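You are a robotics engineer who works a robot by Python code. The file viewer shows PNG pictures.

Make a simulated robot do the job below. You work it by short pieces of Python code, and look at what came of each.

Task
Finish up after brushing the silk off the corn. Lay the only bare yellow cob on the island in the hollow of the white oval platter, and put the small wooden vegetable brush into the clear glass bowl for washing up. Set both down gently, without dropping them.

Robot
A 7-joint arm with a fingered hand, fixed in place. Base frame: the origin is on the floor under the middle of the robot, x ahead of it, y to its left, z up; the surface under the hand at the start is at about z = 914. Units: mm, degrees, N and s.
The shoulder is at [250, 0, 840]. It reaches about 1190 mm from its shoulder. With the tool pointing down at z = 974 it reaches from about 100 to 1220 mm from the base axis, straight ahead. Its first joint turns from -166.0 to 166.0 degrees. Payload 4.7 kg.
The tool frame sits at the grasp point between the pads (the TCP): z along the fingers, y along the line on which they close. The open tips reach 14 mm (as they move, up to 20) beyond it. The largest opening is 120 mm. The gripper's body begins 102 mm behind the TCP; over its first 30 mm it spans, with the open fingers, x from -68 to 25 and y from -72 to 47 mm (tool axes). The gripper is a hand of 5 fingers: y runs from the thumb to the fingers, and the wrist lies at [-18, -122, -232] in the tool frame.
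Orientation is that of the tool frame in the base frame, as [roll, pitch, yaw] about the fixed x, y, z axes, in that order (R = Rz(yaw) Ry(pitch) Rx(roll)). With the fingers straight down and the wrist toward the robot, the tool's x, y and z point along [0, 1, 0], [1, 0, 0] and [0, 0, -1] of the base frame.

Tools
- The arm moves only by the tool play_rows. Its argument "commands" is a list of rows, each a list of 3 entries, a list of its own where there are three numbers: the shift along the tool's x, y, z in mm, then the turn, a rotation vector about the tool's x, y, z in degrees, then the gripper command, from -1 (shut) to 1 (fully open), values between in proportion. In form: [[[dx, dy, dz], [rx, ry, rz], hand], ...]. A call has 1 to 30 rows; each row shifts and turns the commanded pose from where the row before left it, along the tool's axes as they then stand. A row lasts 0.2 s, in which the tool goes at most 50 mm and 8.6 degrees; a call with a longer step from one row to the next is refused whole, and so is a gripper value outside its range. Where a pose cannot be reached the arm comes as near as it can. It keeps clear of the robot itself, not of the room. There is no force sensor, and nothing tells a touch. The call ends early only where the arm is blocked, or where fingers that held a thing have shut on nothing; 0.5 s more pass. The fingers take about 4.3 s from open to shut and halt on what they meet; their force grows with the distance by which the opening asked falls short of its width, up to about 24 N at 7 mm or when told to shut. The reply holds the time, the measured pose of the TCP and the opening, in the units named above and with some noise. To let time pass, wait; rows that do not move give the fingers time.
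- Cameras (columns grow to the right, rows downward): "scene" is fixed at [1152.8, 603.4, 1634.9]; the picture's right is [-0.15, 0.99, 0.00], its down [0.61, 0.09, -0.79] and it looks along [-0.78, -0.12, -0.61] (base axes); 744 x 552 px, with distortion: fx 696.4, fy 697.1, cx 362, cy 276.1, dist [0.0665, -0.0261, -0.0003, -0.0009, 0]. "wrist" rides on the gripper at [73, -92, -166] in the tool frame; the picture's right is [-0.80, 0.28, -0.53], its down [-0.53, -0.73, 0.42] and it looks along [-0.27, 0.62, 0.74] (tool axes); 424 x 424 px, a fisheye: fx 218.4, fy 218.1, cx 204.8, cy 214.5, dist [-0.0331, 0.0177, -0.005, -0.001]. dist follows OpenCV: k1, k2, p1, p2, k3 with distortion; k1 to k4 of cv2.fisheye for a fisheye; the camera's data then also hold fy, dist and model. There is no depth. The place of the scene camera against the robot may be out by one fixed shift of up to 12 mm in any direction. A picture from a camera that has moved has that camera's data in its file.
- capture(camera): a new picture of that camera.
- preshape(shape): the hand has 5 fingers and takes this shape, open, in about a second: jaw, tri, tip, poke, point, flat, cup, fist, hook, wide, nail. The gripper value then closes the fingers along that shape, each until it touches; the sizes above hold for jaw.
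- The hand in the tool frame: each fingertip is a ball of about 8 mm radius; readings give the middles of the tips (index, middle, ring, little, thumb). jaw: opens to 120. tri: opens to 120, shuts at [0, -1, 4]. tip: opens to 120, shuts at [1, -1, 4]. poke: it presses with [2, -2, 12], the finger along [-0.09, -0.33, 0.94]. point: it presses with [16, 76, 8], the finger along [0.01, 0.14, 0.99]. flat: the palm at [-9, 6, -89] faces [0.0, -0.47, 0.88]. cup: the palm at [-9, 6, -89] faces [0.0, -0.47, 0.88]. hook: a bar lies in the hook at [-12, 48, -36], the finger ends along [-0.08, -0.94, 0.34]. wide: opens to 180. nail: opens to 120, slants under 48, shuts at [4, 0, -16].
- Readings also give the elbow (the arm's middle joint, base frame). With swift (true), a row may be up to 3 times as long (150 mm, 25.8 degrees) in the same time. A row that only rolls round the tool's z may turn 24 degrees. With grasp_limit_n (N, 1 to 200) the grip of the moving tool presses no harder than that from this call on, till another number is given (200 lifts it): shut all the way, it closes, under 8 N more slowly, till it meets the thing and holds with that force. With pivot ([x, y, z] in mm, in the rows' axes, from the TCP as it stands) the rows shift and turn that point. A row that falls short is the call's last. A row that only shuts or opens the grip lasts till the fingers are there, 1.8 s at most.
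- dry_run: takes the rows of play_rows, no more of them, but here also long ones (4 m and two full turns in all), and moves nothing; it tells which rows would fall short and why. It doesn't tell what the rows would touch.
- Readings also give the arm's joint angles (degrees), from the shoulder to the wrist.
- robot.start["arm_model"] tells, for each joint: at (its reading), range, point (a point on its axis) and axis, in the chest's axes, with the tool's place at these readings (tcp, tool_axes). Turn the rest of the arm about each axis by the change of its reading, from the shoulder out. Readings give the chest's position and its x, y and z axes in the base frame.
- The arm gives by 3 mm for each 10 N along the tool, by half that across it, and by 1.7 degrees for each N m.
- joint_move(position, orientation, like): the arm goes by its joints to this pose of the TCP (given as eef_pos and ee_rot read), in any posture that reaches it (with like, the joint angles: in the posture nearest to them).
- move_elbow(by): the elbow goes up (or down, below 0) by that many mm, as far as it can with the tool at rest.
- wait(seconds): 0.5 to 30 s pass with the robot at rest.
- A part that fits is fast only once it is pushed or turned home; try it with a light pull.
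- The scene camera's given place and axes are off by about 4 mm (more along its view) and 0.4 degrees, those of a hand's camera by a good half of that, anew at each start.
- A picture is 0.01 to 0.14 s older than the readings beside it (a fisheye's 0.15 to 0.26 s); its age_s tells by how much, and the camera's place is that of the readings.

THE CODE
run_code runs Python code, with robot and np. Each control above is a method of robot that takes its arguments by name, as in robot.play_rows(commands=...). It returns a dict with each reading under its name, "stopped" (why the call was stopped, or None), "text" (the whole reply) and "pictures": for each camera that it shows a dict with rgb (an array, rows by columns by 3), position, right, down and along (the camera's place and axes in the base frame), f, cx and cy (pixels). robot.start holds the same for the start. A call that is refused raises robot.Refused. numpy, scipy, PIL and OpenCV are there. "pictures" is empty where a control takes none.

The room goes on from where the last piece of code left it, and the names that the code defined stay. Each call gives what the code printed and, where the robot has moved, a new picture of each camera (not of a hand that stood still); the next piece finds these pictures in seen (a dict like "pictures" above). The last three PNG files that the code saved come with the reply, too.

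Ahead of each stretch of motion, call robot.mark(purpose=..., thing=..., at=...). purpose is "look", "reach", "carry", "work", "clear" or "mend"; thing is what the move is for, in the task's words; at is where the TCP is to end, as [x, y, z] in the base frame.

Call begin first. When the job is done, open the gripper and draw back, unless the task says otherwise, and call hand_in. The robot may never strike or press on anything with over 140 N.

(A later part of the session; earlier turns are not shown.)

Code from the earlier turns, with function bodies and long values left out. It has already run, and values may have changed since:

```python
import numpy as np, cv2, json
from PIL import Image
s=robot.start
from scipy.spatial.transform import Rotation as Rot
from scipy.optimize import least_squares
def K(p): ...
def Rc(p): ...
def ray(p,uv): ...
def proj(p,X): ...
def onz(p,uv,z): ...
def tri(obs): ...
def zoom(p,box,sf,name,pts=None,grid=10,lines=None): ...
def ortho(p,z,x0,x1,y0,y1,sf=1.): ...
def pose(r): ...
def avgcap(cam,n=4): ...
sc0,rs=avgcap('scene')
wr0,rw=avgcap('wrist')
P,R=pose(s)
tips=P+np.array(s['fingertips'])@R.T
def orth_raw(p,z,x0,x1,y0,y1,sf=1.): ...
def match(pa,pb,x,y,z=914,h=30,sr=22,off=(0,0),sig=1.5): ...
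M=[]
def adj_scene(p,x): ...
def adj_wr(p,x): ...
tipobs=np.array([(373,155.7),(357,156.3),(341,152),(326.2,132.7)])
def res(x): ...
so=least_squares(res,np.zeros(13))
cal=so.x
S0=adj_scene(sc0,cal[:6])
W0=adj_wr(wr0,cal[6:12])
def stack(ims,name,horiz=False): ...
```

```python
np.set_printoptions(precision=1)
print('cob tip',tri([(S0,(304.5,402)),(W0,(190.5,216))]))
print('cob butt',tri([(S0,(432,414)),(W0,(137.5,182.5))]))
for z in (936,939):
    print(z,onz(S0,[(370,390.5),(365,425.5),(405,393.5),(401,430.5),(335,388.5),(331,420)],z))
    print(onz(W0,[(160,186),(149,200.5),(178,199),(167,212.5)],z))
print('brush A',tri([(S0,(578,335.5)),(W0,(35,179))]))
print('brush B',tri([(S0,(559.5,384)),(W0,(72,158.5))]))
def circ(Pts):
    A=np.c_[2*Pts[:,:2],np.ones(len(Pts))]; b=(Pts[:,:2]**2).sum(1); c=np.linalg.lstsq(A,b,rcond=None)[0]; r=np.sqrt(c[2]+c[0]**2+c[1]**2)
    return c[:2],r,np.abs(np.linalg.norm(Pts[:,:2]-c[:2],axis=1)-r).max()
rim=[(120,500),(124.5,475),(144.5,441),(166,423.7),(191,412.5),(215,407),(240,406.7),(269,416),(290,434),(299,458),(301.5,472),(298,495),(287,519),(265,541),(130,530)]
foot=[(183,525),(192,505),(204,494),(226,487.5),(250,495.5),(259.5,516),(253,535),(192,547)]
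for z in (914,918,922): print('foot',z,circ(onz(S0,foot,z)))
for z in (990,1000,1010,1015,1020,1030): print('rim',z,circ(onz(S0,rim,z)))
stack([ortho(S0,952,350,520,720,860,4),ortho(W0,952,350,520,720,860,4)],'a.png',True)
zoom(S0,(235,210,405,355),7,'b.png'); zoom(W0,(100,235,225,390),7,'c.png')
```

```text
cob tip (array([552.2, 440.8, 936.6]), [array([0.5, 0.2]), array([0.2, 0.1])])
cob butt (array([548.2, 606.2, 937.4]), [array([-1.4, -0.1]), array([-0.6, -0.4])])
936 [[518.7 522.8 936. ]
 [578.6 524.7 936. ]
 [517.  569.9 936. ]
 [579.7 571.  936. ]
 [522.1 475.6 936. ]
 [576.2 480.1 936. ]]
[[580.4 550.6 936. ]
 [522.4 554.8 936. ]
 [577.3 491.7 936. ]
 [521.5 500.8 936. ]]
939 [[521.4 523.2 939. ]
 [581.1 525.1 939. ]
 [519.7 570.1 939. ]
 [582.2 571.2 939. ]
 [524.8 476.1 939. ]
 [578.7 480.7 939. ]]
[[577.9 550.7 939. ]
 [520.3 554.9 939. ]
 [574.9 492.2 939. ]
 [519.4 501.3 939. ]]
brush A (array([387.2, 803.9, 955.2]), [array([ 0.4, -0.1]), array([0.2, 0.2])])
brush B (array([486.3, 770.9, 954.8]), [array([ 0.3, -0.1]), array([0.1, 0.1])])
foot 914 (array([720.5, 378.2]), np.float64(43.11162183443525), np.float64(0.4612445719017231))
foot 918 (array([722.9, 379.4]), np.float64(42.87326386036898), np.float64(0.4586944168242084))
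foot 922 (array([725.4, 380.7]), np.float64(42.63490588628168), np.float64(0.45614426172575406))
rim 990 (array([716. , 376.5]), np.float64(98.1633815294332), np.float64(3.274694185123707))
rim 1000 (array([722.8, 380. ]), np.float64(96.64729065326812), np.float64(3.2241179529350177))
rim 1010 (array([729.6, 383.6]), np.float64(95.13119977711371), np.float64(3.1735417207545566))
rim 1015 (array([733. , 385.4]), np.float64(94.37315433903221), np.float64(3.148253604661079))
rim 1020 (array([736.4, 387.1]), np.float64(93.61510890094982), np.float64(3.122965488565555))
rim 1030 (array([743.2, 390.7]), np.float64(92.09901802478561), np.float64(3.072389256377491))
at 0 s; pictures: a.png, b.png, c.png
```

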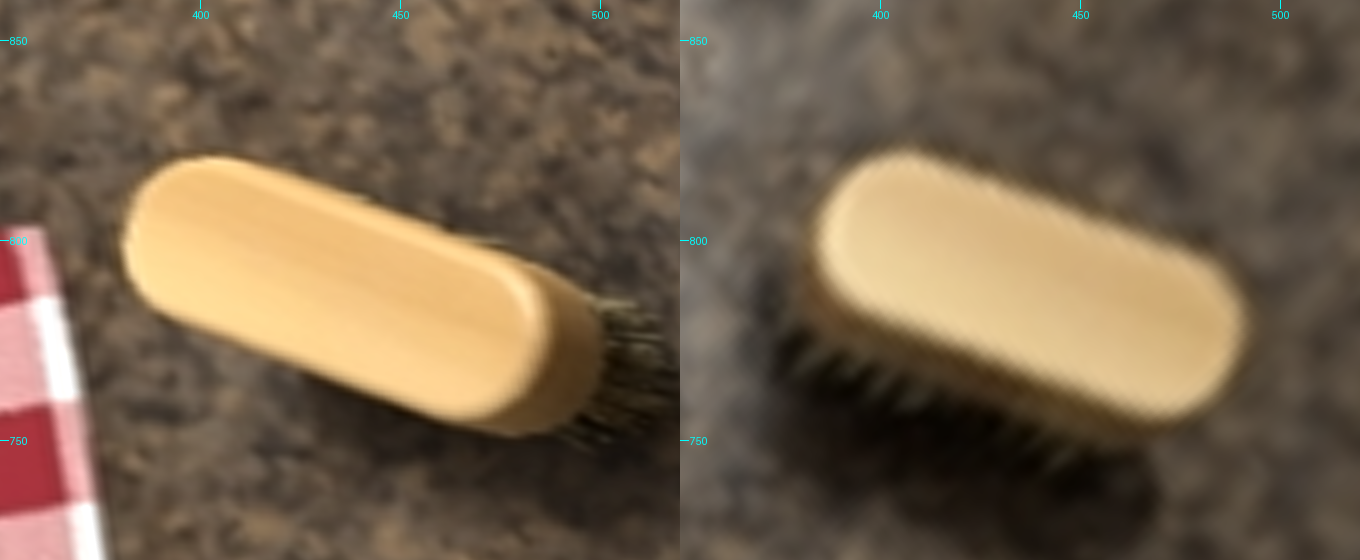

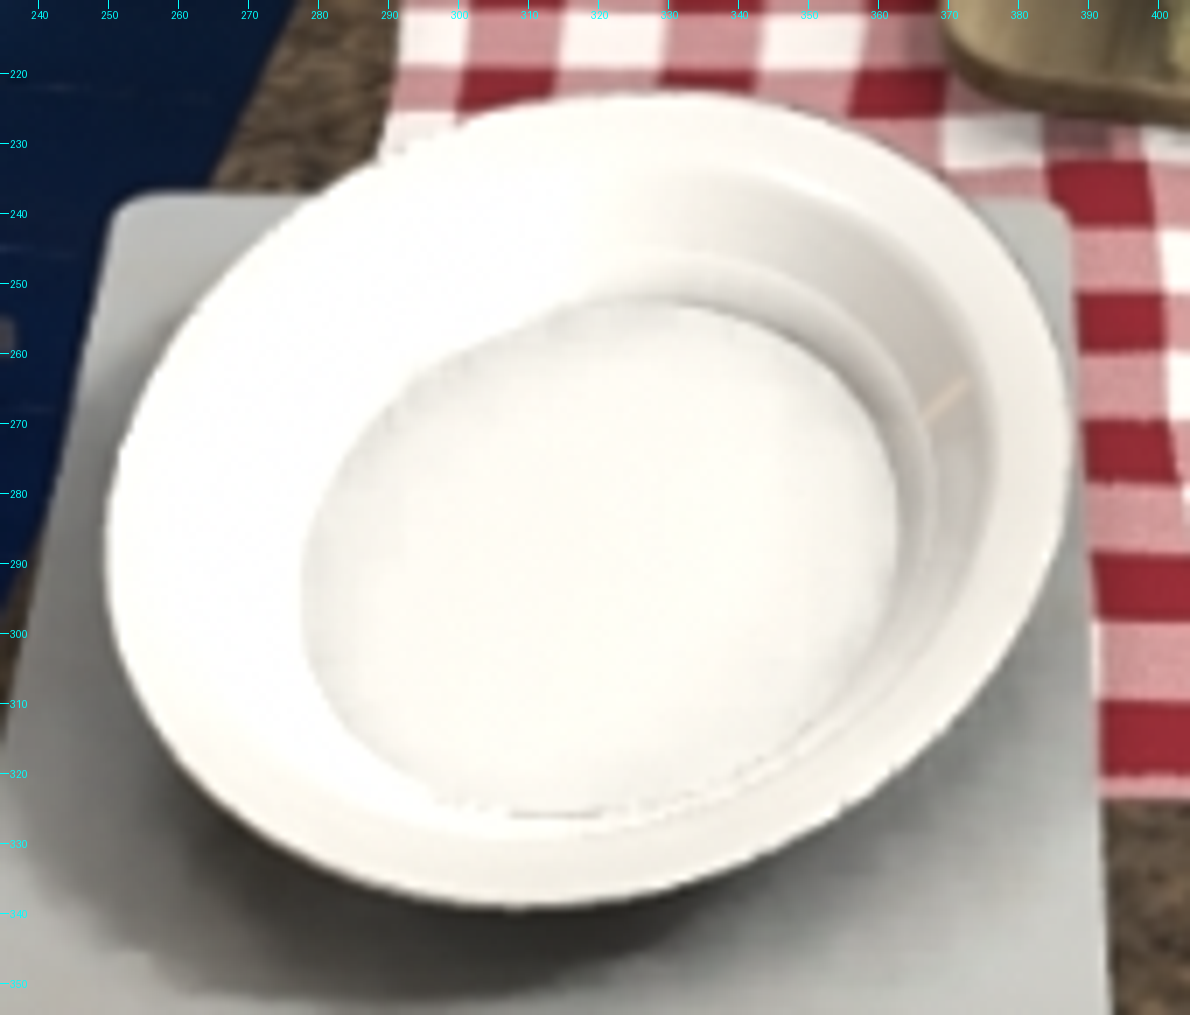

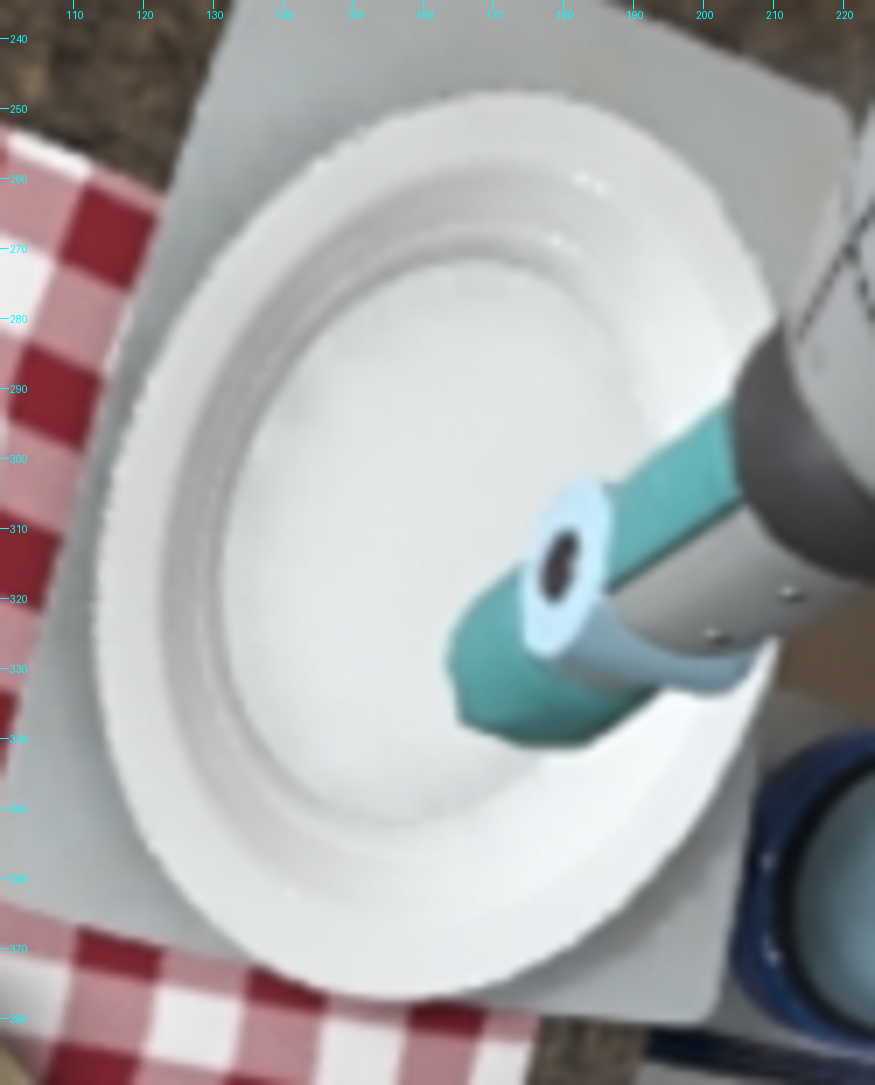

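```python
def fit_ell(obs,x0,circle=False):
    def r(x):
        out=[]
        for p,uv in obs:
            Q=onz(p,uv,x[2])[:,:2]-x[:2]
            if circle: out+=list(np.linalg.norm(Q,axis=1)-x[3]); continue
            c,s_=np.cos(np.radians(x[5])),np.sin(np.radians(x[5]))
            u=Q@[c,s_]; v=Q@[-s_,c]; out+=list((np.hypot(u/x[3],v/x[4])-1)*np.sqrt(x[3]*x[4]))
        return np.array(out)
    so=least_squares(r,np.array(x0,float)); return so.x,np.abs(so.fun).max()
rimS=[(249.5,287),(254,266),(263,252),(279,238),(307,225.5),(330,222.3),(355,227),(375,239.5),(386,262),(387,280),(380,302),(362,320.5),(337,334),(310,339),(284,335),(263,322),(252,304)]
rimW=[(172,247.5),(190,252.5),(202,262),(209.5,278),(150,253),(132,269),(120,290),(113.5,315),(114,335),(121,356),(135,372),(156,377.3),(176,372),(195,356),(206,337)]
flS=[(277.5,294),(282,277),(295,262),(327,252.3),(345,257),(358,268),(363,284),(360,300),(285,315),(279,305)]
flW=[(166,271.3),(178,275),(153,274.5),(141,285),(133,301),(131,318),(134,334),(143,348),(156,352.3),(171,347),(189,289)]
print('rim',fit_ell([(S0,rimS),(W0,rimW)],[300,400,950,150,105,0]))
print('floor',fit_ell([(S0,flS),(W0,flW)],[300,400,925,95,65,0]))
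stack([ortho(S0,955,350,520,720,860,4),ortho(W0,955,350,520,720,860,4)],'a.png',True)
zoom(W0,(195,140,270,215),12,'b.png',lines=[proj(W0,[[722+r*np.cos(t),379+r*np.sin(t),z] for t in np.linspace(0,6.29,60)]) for r,z in [(97,999),(43,916)]])
```

```text
rim (array([300.7, 411.5, 952.3, 149.6, 108. ,   1.3]), np.float64(2.0978047815387))
floor (array([300.5, 412.2, 925.8,  95.5,  69. ,   4. ]), np.float64(2.479128683171703))
at 0 s; pictures: a.png, b.png
```

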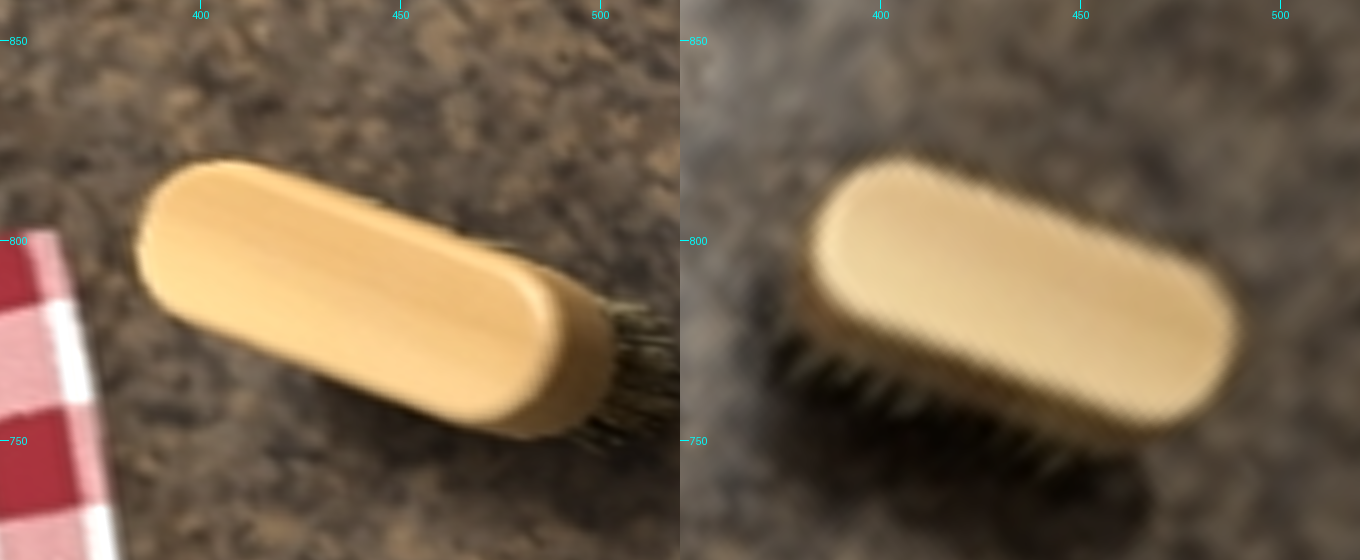

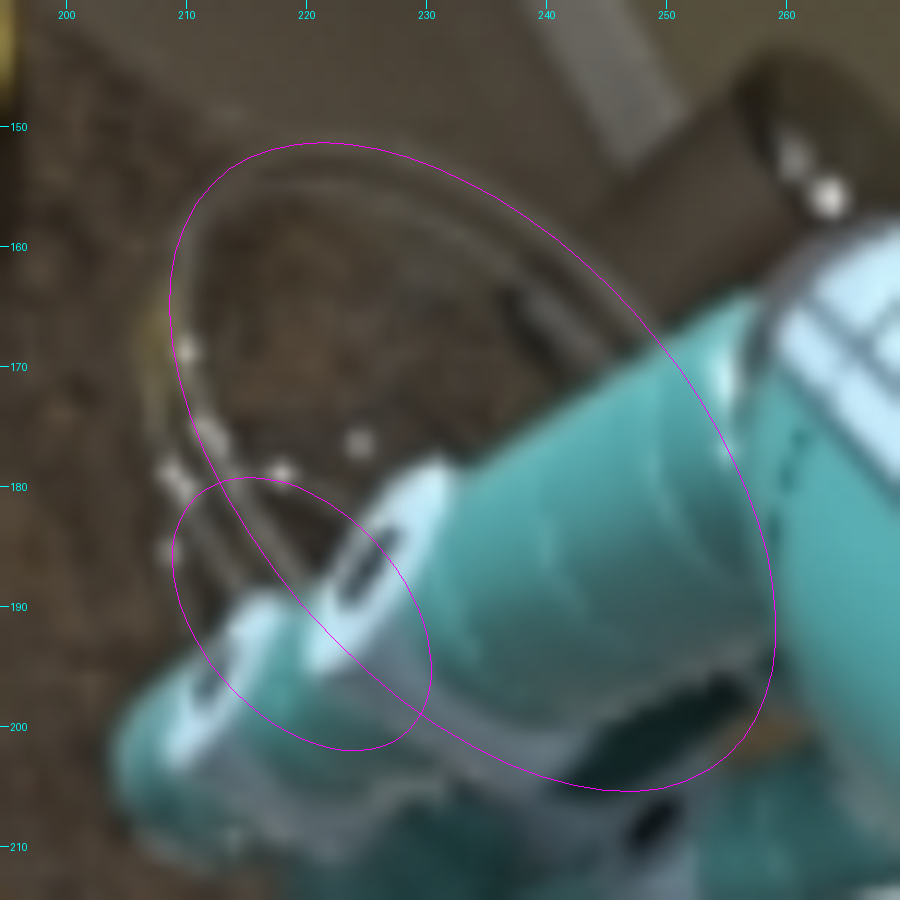

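```python
def Rdown(a):   # tool y at heading a (deg), z down
    a=np.radians(a); y=np.array([np.cos(a),np.sin(a),0]); z=np.array([0,0,-1.]); return np.c_[np.cross(y,z),y,z]
def g(w): return float(np.clip(w/60-1,-1,1))
def rows_from(P0,R0,poses):
    rows=[]; P,R=P0,R0
    for Pn,Rn,h in poses:
        rows.append([[float(v) for v in R.T@(np.array(Pn)-P)],[float(v) for v in np.degrees(Rot.from_matrix(R.T@Rn).as_rotvec())],float(h)])
        P,R=np.array(Pn,float),Rn
    return rows
def bez(C,t):
    C=[np.array(c,float) for c in C]
    while len(C)>1: C=[a*(1-t)+b*t for a,b in zip(C,C[1:])]
    return C[0]
def path(C,R0,R1,h0,h1,n,rs=(0,1),hs=(0,1)):
    ts=np.linspace(0,1,400); Q=np.array([bez(C,t) for t in ts]); L=np.r_[0,np.cumsum(np.linalg.norm(np.diff(Q,axis=0),axis=1))]
    rv=Rot.from_matrix(R0.T@R1).as_rotvec(); out=[]
    ease=lambda u:(1-np.cos(np.pi*np.clip(u,0,1)))/2
    for i in range(1,n+1):
        u=i/n; Pn=bez(C,np.interp(ease(u)*L[-1],L,ts))
        out.append((Pn,R0@Rot.from_rotvec(rv*ease((u-rs[0])/(rs[1]-rs[0]))).as_matrix(),h0+(h1-h0)*np.clip((u-hs[0])/(hs[1]-hs[0]),0,1)))
    return out
def chk(rows): print('n',len(rows),'max step',max(np.linalg.norm(r[0]) for r in rows).round(1),'max turn',max(np.linalg.norm(r[1]) for r in rows).round(1))
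P,R=pose(s)
route=[([550,535,1020],Rdown(1.4),g(80)),([550,535,942],Rdown(1.4),g(80)),([550,535,1020],Rdown(1.4),g(80)),([290,412,1020],Rdown(92),g(80)),([290,412,953],Rdown(92),g(80)),([290,412,1040],Rdown(92),g(80)),([432,789,1020],Rdown(70.5),g(80)),([432,789,955],Rdown(70.5),g(80)),([432,789,1080],Rdown(70.5),g(80)),([722,380,1080],Rdown(50),g(80)),([722,380,960],Rdown(50),g(80))]
print(robot.dry_run(commands=rows_from(P,R,route))['text'])
am=s['arm_model']; chest=np.array(s['chest position'])
def fk(q,allp=False):
    Rr=np.eye(3); t=np.zeros(3); pts=[]
    for i in range(7):
        a=np.array(am['axis'][i]); p=np.array(am['point'][i]); pts.append(Rr@p+t+chest)
        Ri=Rot.from_rotvec(a/np.linalg.norm(a)*np.radians(q[i]-am['at'][i])).as_matrix()
        t=t+Rr@(p-Ri@p); Rr=Rr@Ri
    o=(Rr@np.array(am['tcp'])+t+chest,Rr@np.array(am['tool_axes']).T)
    return o+(np.array(pts),) if allp else o
lo,hi=np.array(am['range']).T
def ik(Pn,Rn,q0):
    def r(q):
        p,Rq=fk(q); return np.r_[p-Pn,10*np.degrees(Rot.from_matrix(Rq.T@Rn).as_rotvec()),0.02*(q-q0)]
    so=least_squares(r,np.clip(q0,lo+.01,hi-.01),bounds=(lo,hi)); return so.x,np.abs(so.fun[:6]).max()
q=np.array(am['at'])
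for Pn,Rn,h in route:
    q,e=ik(np.array(Pn,float),Rn,q); print(Pn,q,round(e,2))
```

```text
every row is in reach
fingertips at the last pose, as now bent (base frame): [[760.0, 436.0, 955.0], [775.0, 423.0, 954.0], [791.0, 411.0, 959.0], [804.0, 398.0, 981.0], [677.0, 327.0, 956.0]]
[550, 535, 1020] [-71.    3.9   9.3  90.2 -37.8  67.1  81.8] 0.0
[550, 535, 942] [-71.    3.7  13.7  95.5 -40.8  59.7  88.5] 0.0
[550, 535, 1020] [-71.    3.8   9.5  90.1 -37.7  67.1  81.8] 0.0
[290, 412, 1020] [-78.1 -29.1  15.4 115.6  12.4  42.5 -20.4] 0.01
[290, 412, 953] [-78.1 -29.9  19.8 120.9  15.1  33.9 -23.8] 0.0
[290, 412, 1040] [-78.1 -28.8  14.6 113.6  11.8  45.1 -19.6] 0.0
[432, 789, 1020] [-76.8  22.4   7.7  66.   -5.1  47.3   8.5] 0.01
[432, 789, 955] [-76.8  21.3  11.4  71.1  -5.9  39.5   9.6] 0.0
[432, 789, 1080] [-76.8  24.6   4.1  59.5  -4.6  55.1   7.6] 0.0
[722, 380, 1080] [-34.1  -3.6  10.4  89.8  12.8  48.1 -21.4] 0.01
[722, 380, 960] [-34.1  -5.1  17.8  98.9  17.3  33.7 -27.3] 0.0
at 0 s; pictures: scene, wrist
```

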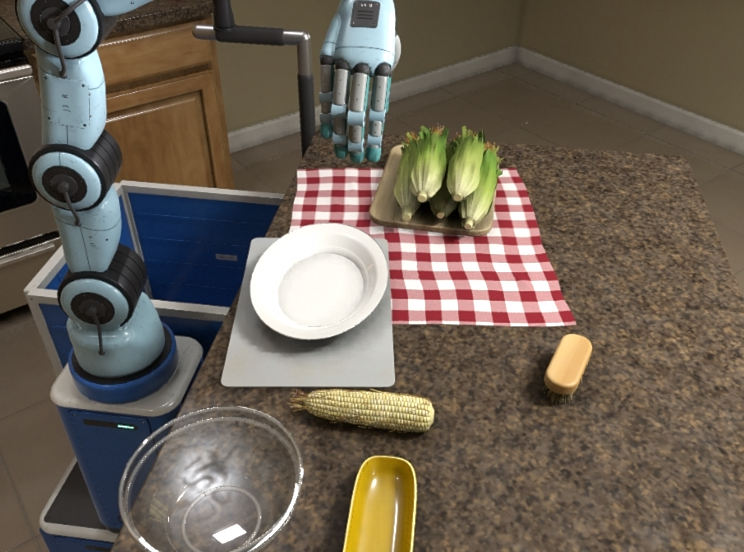

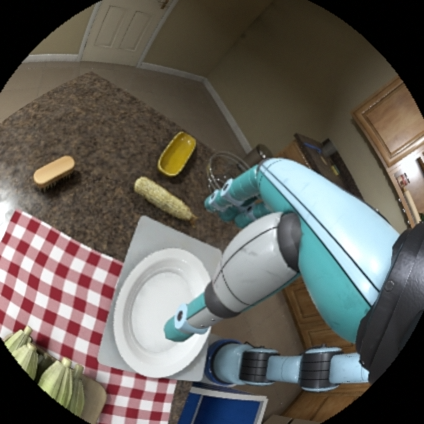

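```python
cmdP,cmdR=pose(s); cmdH=1.0
def play(poses,**kw):
    global cmdP,cmdR,cmdH,last
    rows=rows_from(cmdP,cmdR,poses); chk(rows)
    last=robot.play_rows(commands=rows,**kw); print(last['text'])
    cmdP,cmdR,cmdH=np.array(poses[-1][0],float),poses[-1][1],poses[-1][2]
    print('cmd',cmdP,'stopped',last['stopped'])
    return last
robot.mark(purpose='reach',thing='bare yellow cob',at=[550,536,942])
r=play(path([cmdP,[450,520,1190],[550,536,1130],[550,536,1000]],cmdR,Rdown(1.4),1,g(80),13,hs=(0,0.7)))
```

```text
n 13 max step 43.6 max turn 0.2
time_s: 3.1
eef_pos: [550.6, 536.8, 999.8]
ee_rot: [180.0, 0.1, 91.2]
grip_width: 79.8
shape: jaw
fingertips: [[6.8, 49.1, 4.9], [-11.7, 49.2, 4.8], [-32.6, 49.7, 0.0], [-51.2, 51.0, -15.1], [-0.4, -49.0, 4.1]]
joint angles: [-71.0, 3.6, 11.2, 90.9, -38.3, 65.4, 83.3]
elbow: [289.8, 114.3, 1310.5]
joints allow a turn about the tool's z of: [80.0, -200.0]
chest position: [250.7, -0.4, 840.2]
chest axes: [[1.0, 0.0, -0.0001], [0.0, 1.0, -0.0001], [0.0001, 0.0001, 1.0]]
cmd [ 550.  536. 1000.] stopped None
at 3 s; pictures: scene, wrist
```

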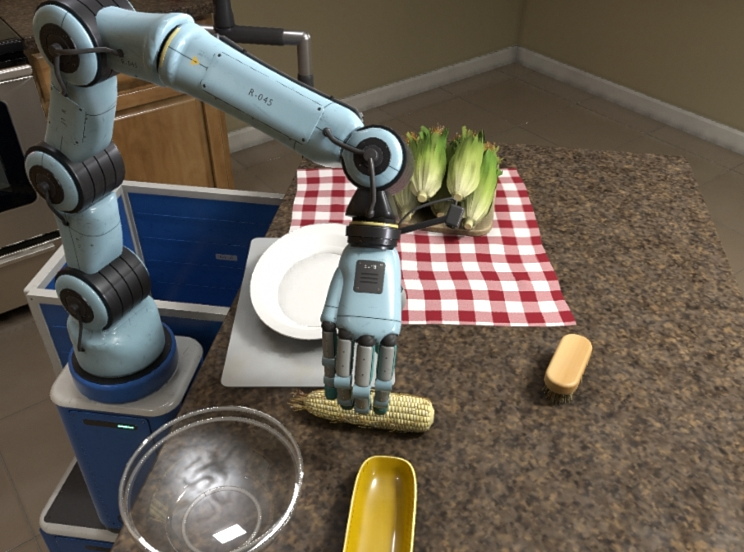

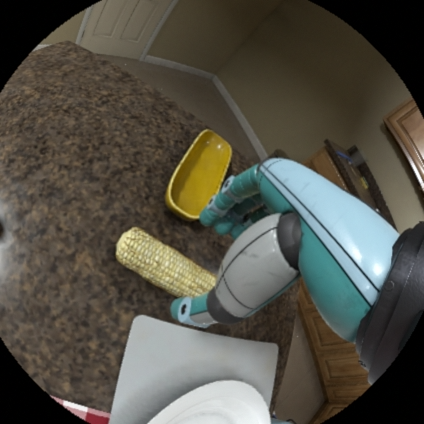

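```python
r1=last; sc1,_=avgcap('scene'); wr1,_=avgcap('wrist')
S1=adj_scene(sc1,cal[:6]); W1=adj_wr(wr1,cal[6:12])
def tipsW(r):
    P,R=pose(r); return P+np.array(r['fingertips'])@R.T
for x,y in [(470,620),(470,680),(550,680),(620,680),(570,760),(630,760),(440,600)]:
    print(x,y,match(S0,W1,x,y,z=914.6,sr=10,h=25),match(W0,W1,x,y,z=914.6,sr=10,h=25))
zoom(S1,(310,360,410,435),10,'a.png',pts=proj(S1,tipsW(r1)))
stack([ortho(S0,937.5,470,660,400,640,3),ortho(W1,937.5,470,660,400,640,3)],'b.png',True)
```

```text
470 620 (0.9679242968559265, array([ 0.7, -1.8], dtype=float32)) (0.9518495798110962, array([ 0.5, -2.1], dtype=float32))
470 680 (0.9150528311729431, array([ 0.6, -2. ], dtype=float32)) (0.9097258448600769, array([ 0.4, -2. ], dtype=float32))
550 680 (0.9575023651123047, array([ 0.7, -2. ], dtype=float32)) (0.8721083402633667, array([ 0.5, -2.2], dtype=float32))
620 680 (0.9676694273948669, array([ 0.4, -1.9], dtype=float32)) (0.9254447817802429, array([ 0.4, -1.9], dtype=float32))
570 760 (0.9849783182144165, array([ 0.6, -2.1], dtype=float32)) (0.922289252281189, array([ 0.8, -2.1], dtype=float32))
630 760 (0.9506024718284607, array([ 0.5, -2.2], dtype=float32)) (0.8759843111038208, array([ 0.5, -2.3], dtype=float32))
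440 600 (0.9663876891136169, array([ 0.5, -1.8], dtype=float32)) (0.9610844254493713, array([ 0.2, -1.9], dtype=float32))
at 3 s; pictures: a.png, b.png
```

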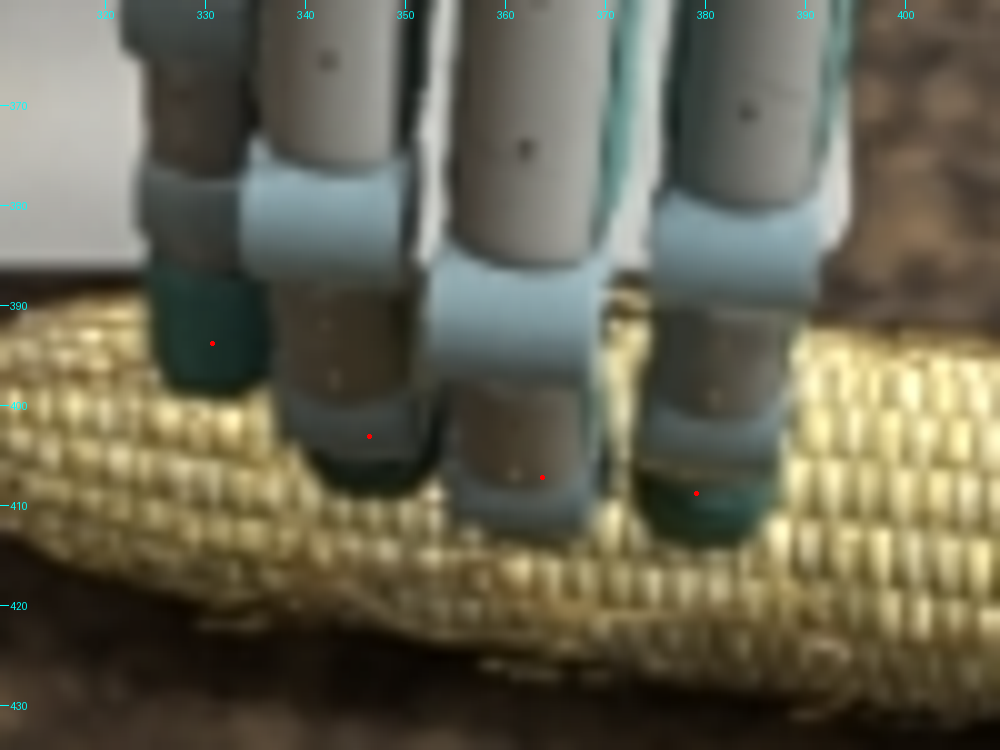

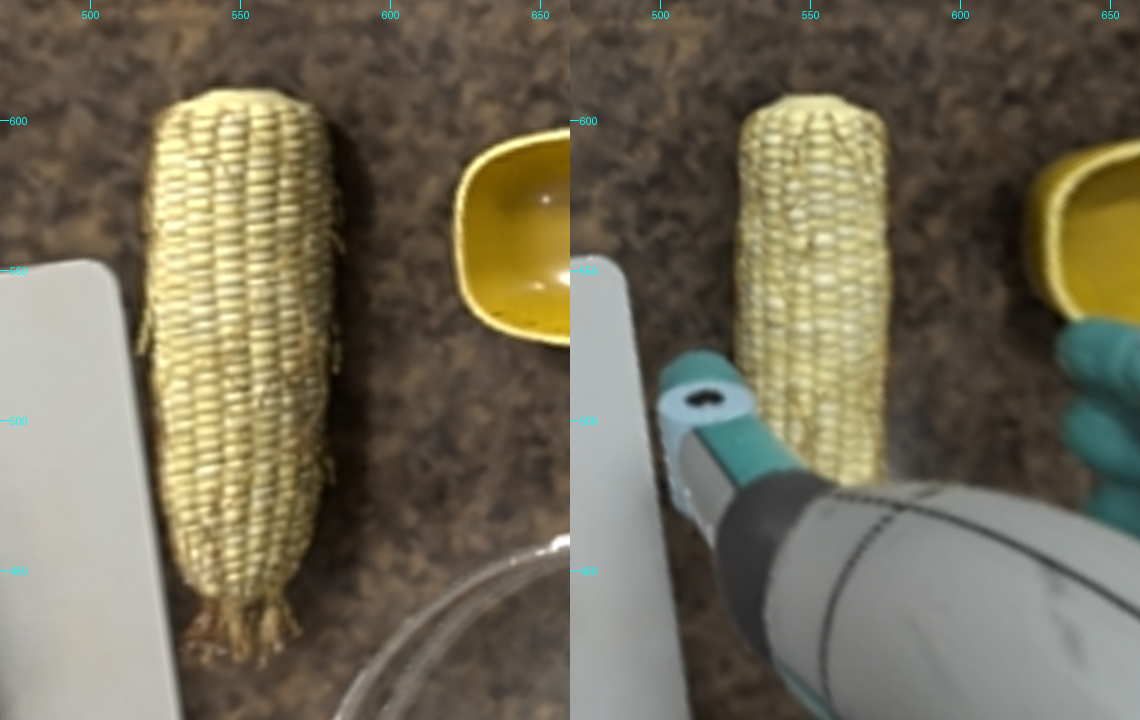

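```python
robot.mark(purpose='reach',thing='bare yellow cob',at=[550,534,937.5])
Pg=np.array([550,534,937.5])
ps=path([cmdP,Pg],cmdR,cmdR,g(80),g(80),5)+[(Pg,cmdR,g(80)),(Pg,cmdR,-1)]
r=play(ps,grasp_limit_n=18)
```

```text
n 7 max step 19.3 max turn 0.0
time_s: 6.9
eef_pos: [548.5, 534.4, 938.7]
ee_rot: [180.0, 0.1, 91.2]
grip_width: 39.7
shape: jaw
fingertips: [[6.7, 29.1, 3.7], [-13.4, 28.5, 5.3], [-32.1, 24.6, -0.2], [-51.2, 27.3, -16.0], [0.8, -27.2, 2.9]]
joint angles: [-71.0, 3.0, 15.1, 95.2, -40.9, 59.6, 88.8]
elbow: [293.8, 121.1, 1301.2]
joints allow a turn about the tool's z of: [110.0, -50.0]
chest position: [250.7, -0.4, 840.2]
chest axes: [[1.0, 0.0, -0.0001], [0.0, 1.0, -0.0002], [0.0001, 0.0002, 1.0]]
cmd [550.  534.  937.5] stopped None
at 7 s; pictures: scene, wrist
```

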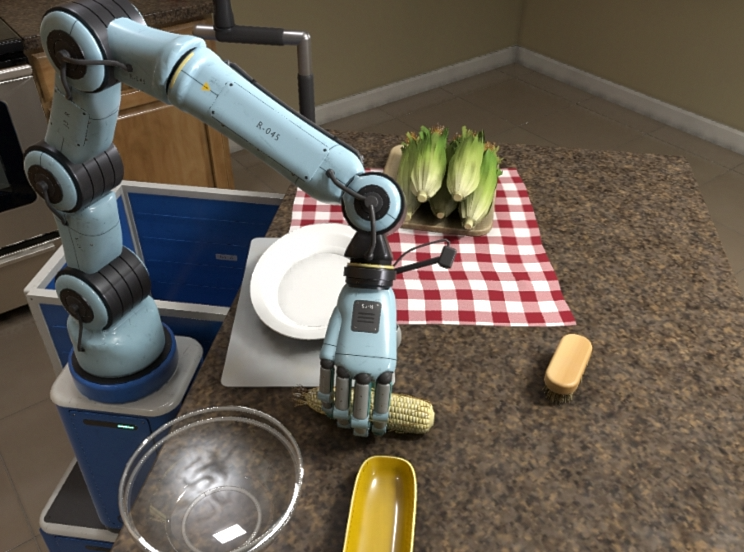

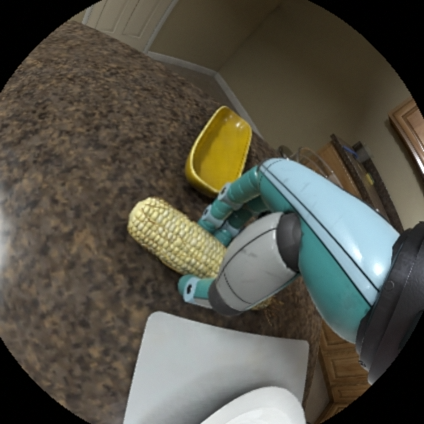

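```python
r2=last; sc2,_=avgcap('scene'); wr2,_=avgcap('wrist')
S2=adj_scene(sc2,cal[:6]); W2=adj_wr(wr2,cal[6:12])
zoom(S2,(280,360,450,450),7,'a.png',pts=proj(S2,tipsW(r2)))
zoom(W2,(110,170,300,330),6,'b.png',pts=proj(W2,tipsW(r2)))
stack([ortho(S2,937.5,470,660,400,640,3),ortho(W2,937.5,470,660,400,640,3)],'c.png',True)
print(tipsW(r2))
```

```text
[[577.5 541.7 935. ]
 [577.3 521.6 933.4]
 [573.8 502.8 939. ]
 [576.9 483.8 954.8]
 [521.3 534.6 935.8]]
at 7 s; pictures: a.png, b.png, c.png
```

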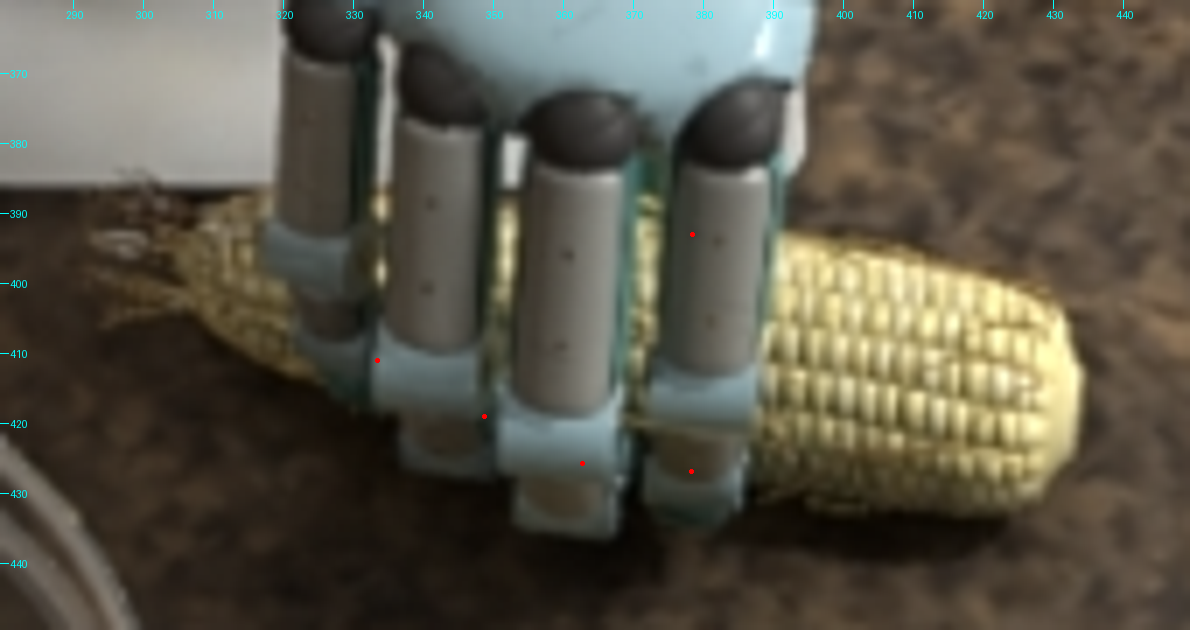

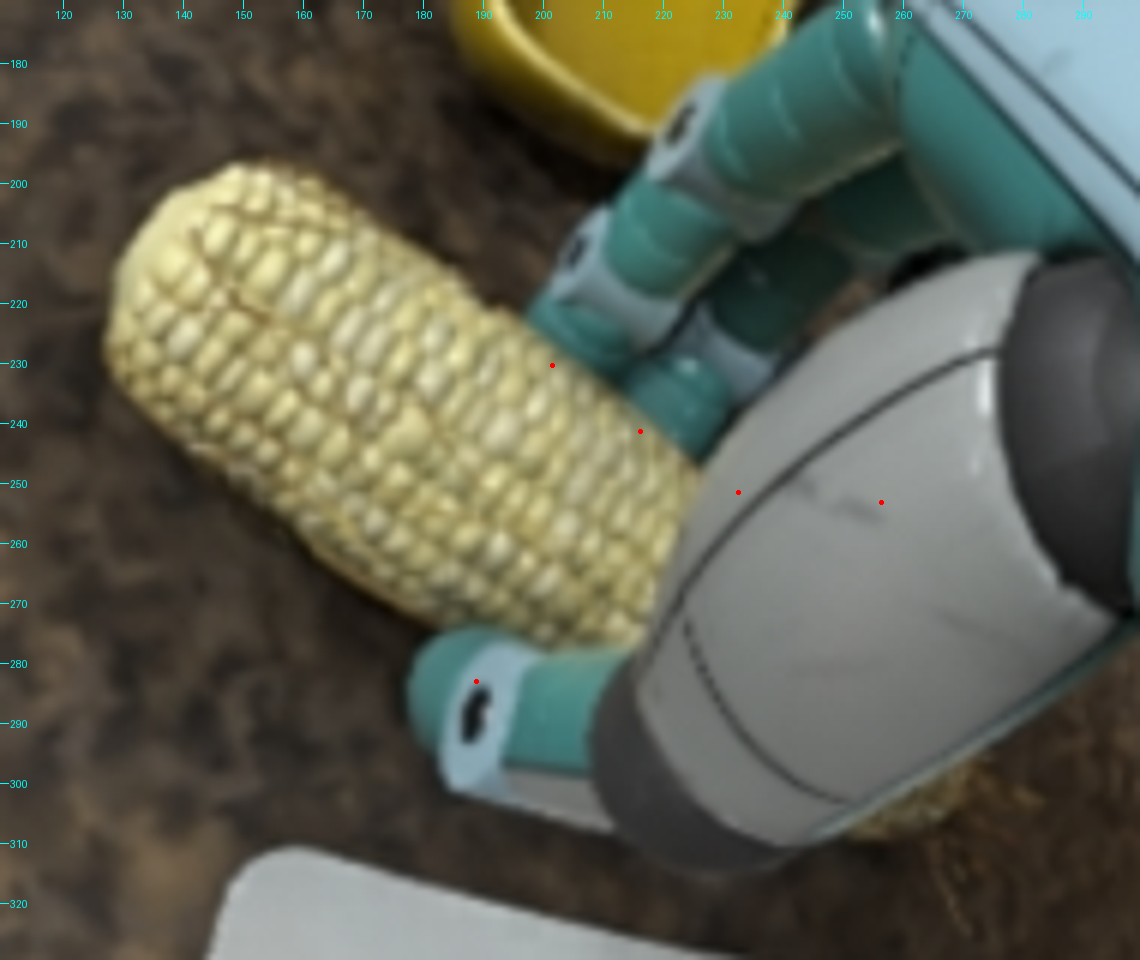

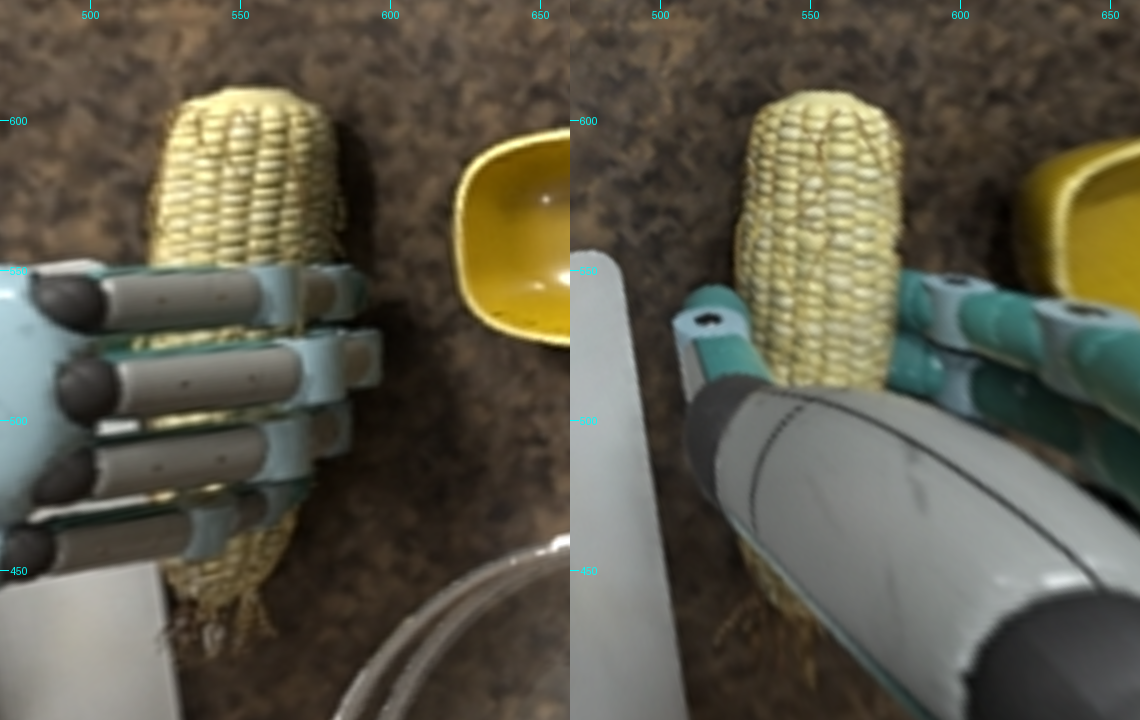

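```python
robot.mark(purpose='carry',thing='bare yellow cob',at=[291,411,949])
r=play(path([cmdP,cmdP+[0,0,20],cmdP+[-3,-1,38]],cmdR,cmdR,-1,-1,4))
r3=last; sc3,_=avgcap('scene',2); wr3,_=avgcap('wrist',2)
S3=adj_scene(sc3,cal[:6]); W3=adj_wr(wr3,cal[6:12])
stack([zoom(W2,(110,170,300,330),4,None),zoom(W3,(110,170,300,330),4,None)],'a.png',True)
```

```text
n 4 max step 13.5 max turn 0.0
time_s: 8.1
eef_pos: [546.6, 532.6, 975.8]
ee_rot: [180.0, 0.1, 91.2]
grip_width: 39.0
shape: jaw
fingertips: [[6.7, 29.1, 3.7], [-13.4, 28.5, 5.3], [-32.1, 24.6, -0.2], [-50.5, 26.2, -14.8], [0.8, -27.2, 2.9]]
joint angles: [-71.3, 2.6, 13.1, 93.0, -39.3, 63.2, 85.7]
elbow: [289.2, 112.5, 1307.3]
joints allow a turn about the tool's z of: [90.0, -210.0]
chest position: [250.7, -0.3, 840.2]
chest axes: [[1.0, 0.0, -0.0001], [0.0, 1.0, -0.0002], [0.0001, 0.0002, 1.0]]
cmd [547.  533.  975.5] stopped None
at 8 s; pictures: scene, wrist, a.png
```

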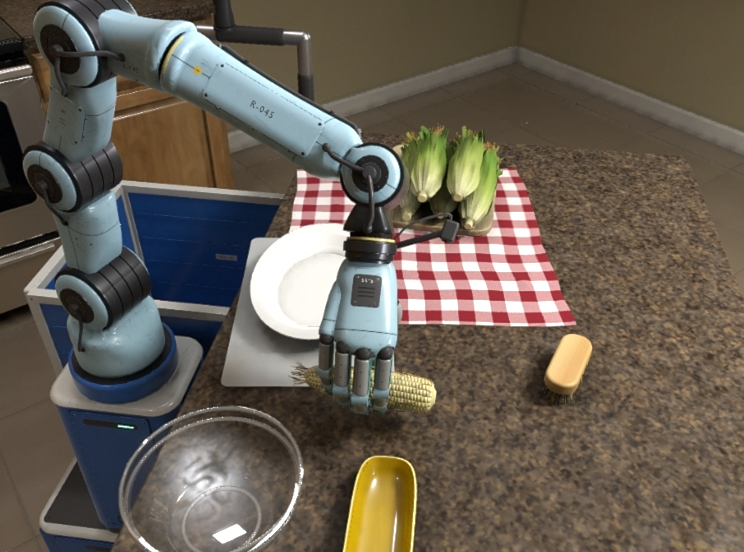

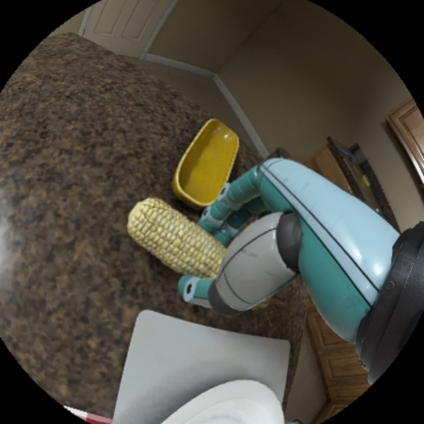

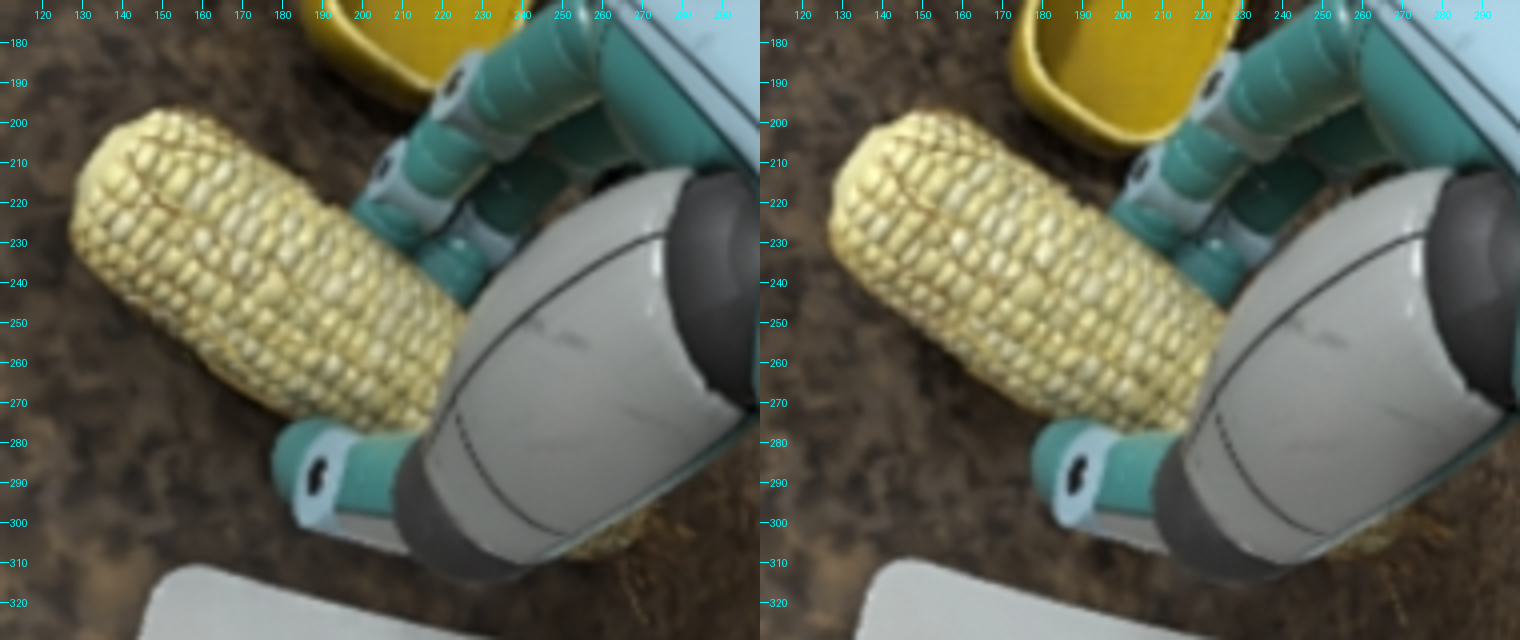

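```python
robot.mark(purpose='carry',thing='bare yellow cob',at=[289,411.5,949])
ps=path([cmdP,[520,525,1055],[295,413,1075],[289,411.5,975]],cmdR,Rdown(96),-1,-1,20)
print(np.array([p[0] for p in ps]))
print(robot.dry_run(commands=rows_from(cmdP,cmdR,ps))['text'])
r=play(ps)
r4=last; sc4,_=avgcap('scene'); wr4,_=avgcap('wrist')
S4=adj_scene(sc4,cal[:6]); W4=adj_wr(wr4,cal[6:12])
def ell(x,n=80):
    t=np.linspace(0,2*np.pi,n); c,s_=np.cos(np.radians(x[5])),np.sin(np.radians(x[5])); u=x[3]*np.cos(t); v=x[4]*np.sin(t)
    return np.c_[x[0]+c*u-s_*v,x[1]+s_*u+c*v,np.full(n,x[2])]
Erim=[300.7,411.5,952.3,149.6,108,1.3]; Efl=[300.5,412.2,925.8,95.5,69,4]
zoom(W4,(40,80,360,400),4,'a.png',lines=[proj(W4,ell(Erim)),proj(W4,ell(Efl))])
stack([zoom(W2,(110,170,300,330),4,None),zoom(W4,(110,170,300,330),4,None)],'b.png',True)
```

```text
[[ 546.3  532.8  977.4]
 [ 543.8  531.9  983. ]
 [ 538.5  529.8  991.4]
 [ 529.5  526.  1001.4]
 [ 516.8  520.4 1011.5]
 [ 500.6  512.9 1020.9]
 [ 481.4  504.  1029. ]
 [ 460.1  493.8 1035.5]
 [ 437.1  482.8 1040. ]
 [ 413.4  471.4 1042.4]
 [ 389.6  459.9 1042.5]
 [ 366.4  448.6 1040.1]
 [ 344.9  438.1 1035.1]
 [ 325.7  428.9 1027.3]
 [ 310.2  421.4 1016.9]
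 [ 299.1  416.1 1004.8]
 [ 292.8  413.1  992.9]
 [ 290.   411.9  983.2]
 [ 289.2  411.5  977.1]
 [ 289.   411.5  975. ]]
every row is in reach
fingertips at the last pose, as now bent (base frame): [[278.0, 440.0, 970.0], [298.0, 441.0, 969.0], [318.0, 440.0, 974.0], [336.0, 443.0, 989.0], [290.0, 384.0, 971.0]]
n 20 max step 26.5 max turn 7.4
time_s: 12.7
eef_pos: [287.9, 411.1, 975.0]
ee_rot: [179.9, 0.0, -174.1]
grip_width: 38.3
shape: jaw
fingertips: [[6.7, 29.1, 3.7], [-13.1, 27.2, 5.0], [-31.7, 25.4, -0.5], [-50.5, 26.2, -14.8], [0.8, -28.3, 3.6]]
joint angles: [-76.7, -27.1, 14.0, 121.5, 19.0, 37.5, -30.8]
elbow: [218.7, -123.1, 1304.2]
joints allow a turn about the tool's z of: [10.0, -160.0]
chest position: [250.7, -0.4, 840.2]
chest axes: [[1.0, 0.0, -0.0001], [0.0, 1.0, -0.0001], [0.0001, 0.0001, 1.0]]
cmd [289.  411.5 975. ] stopped None
at 13 s; pictures: scene, wrist, a.png, b.png
```

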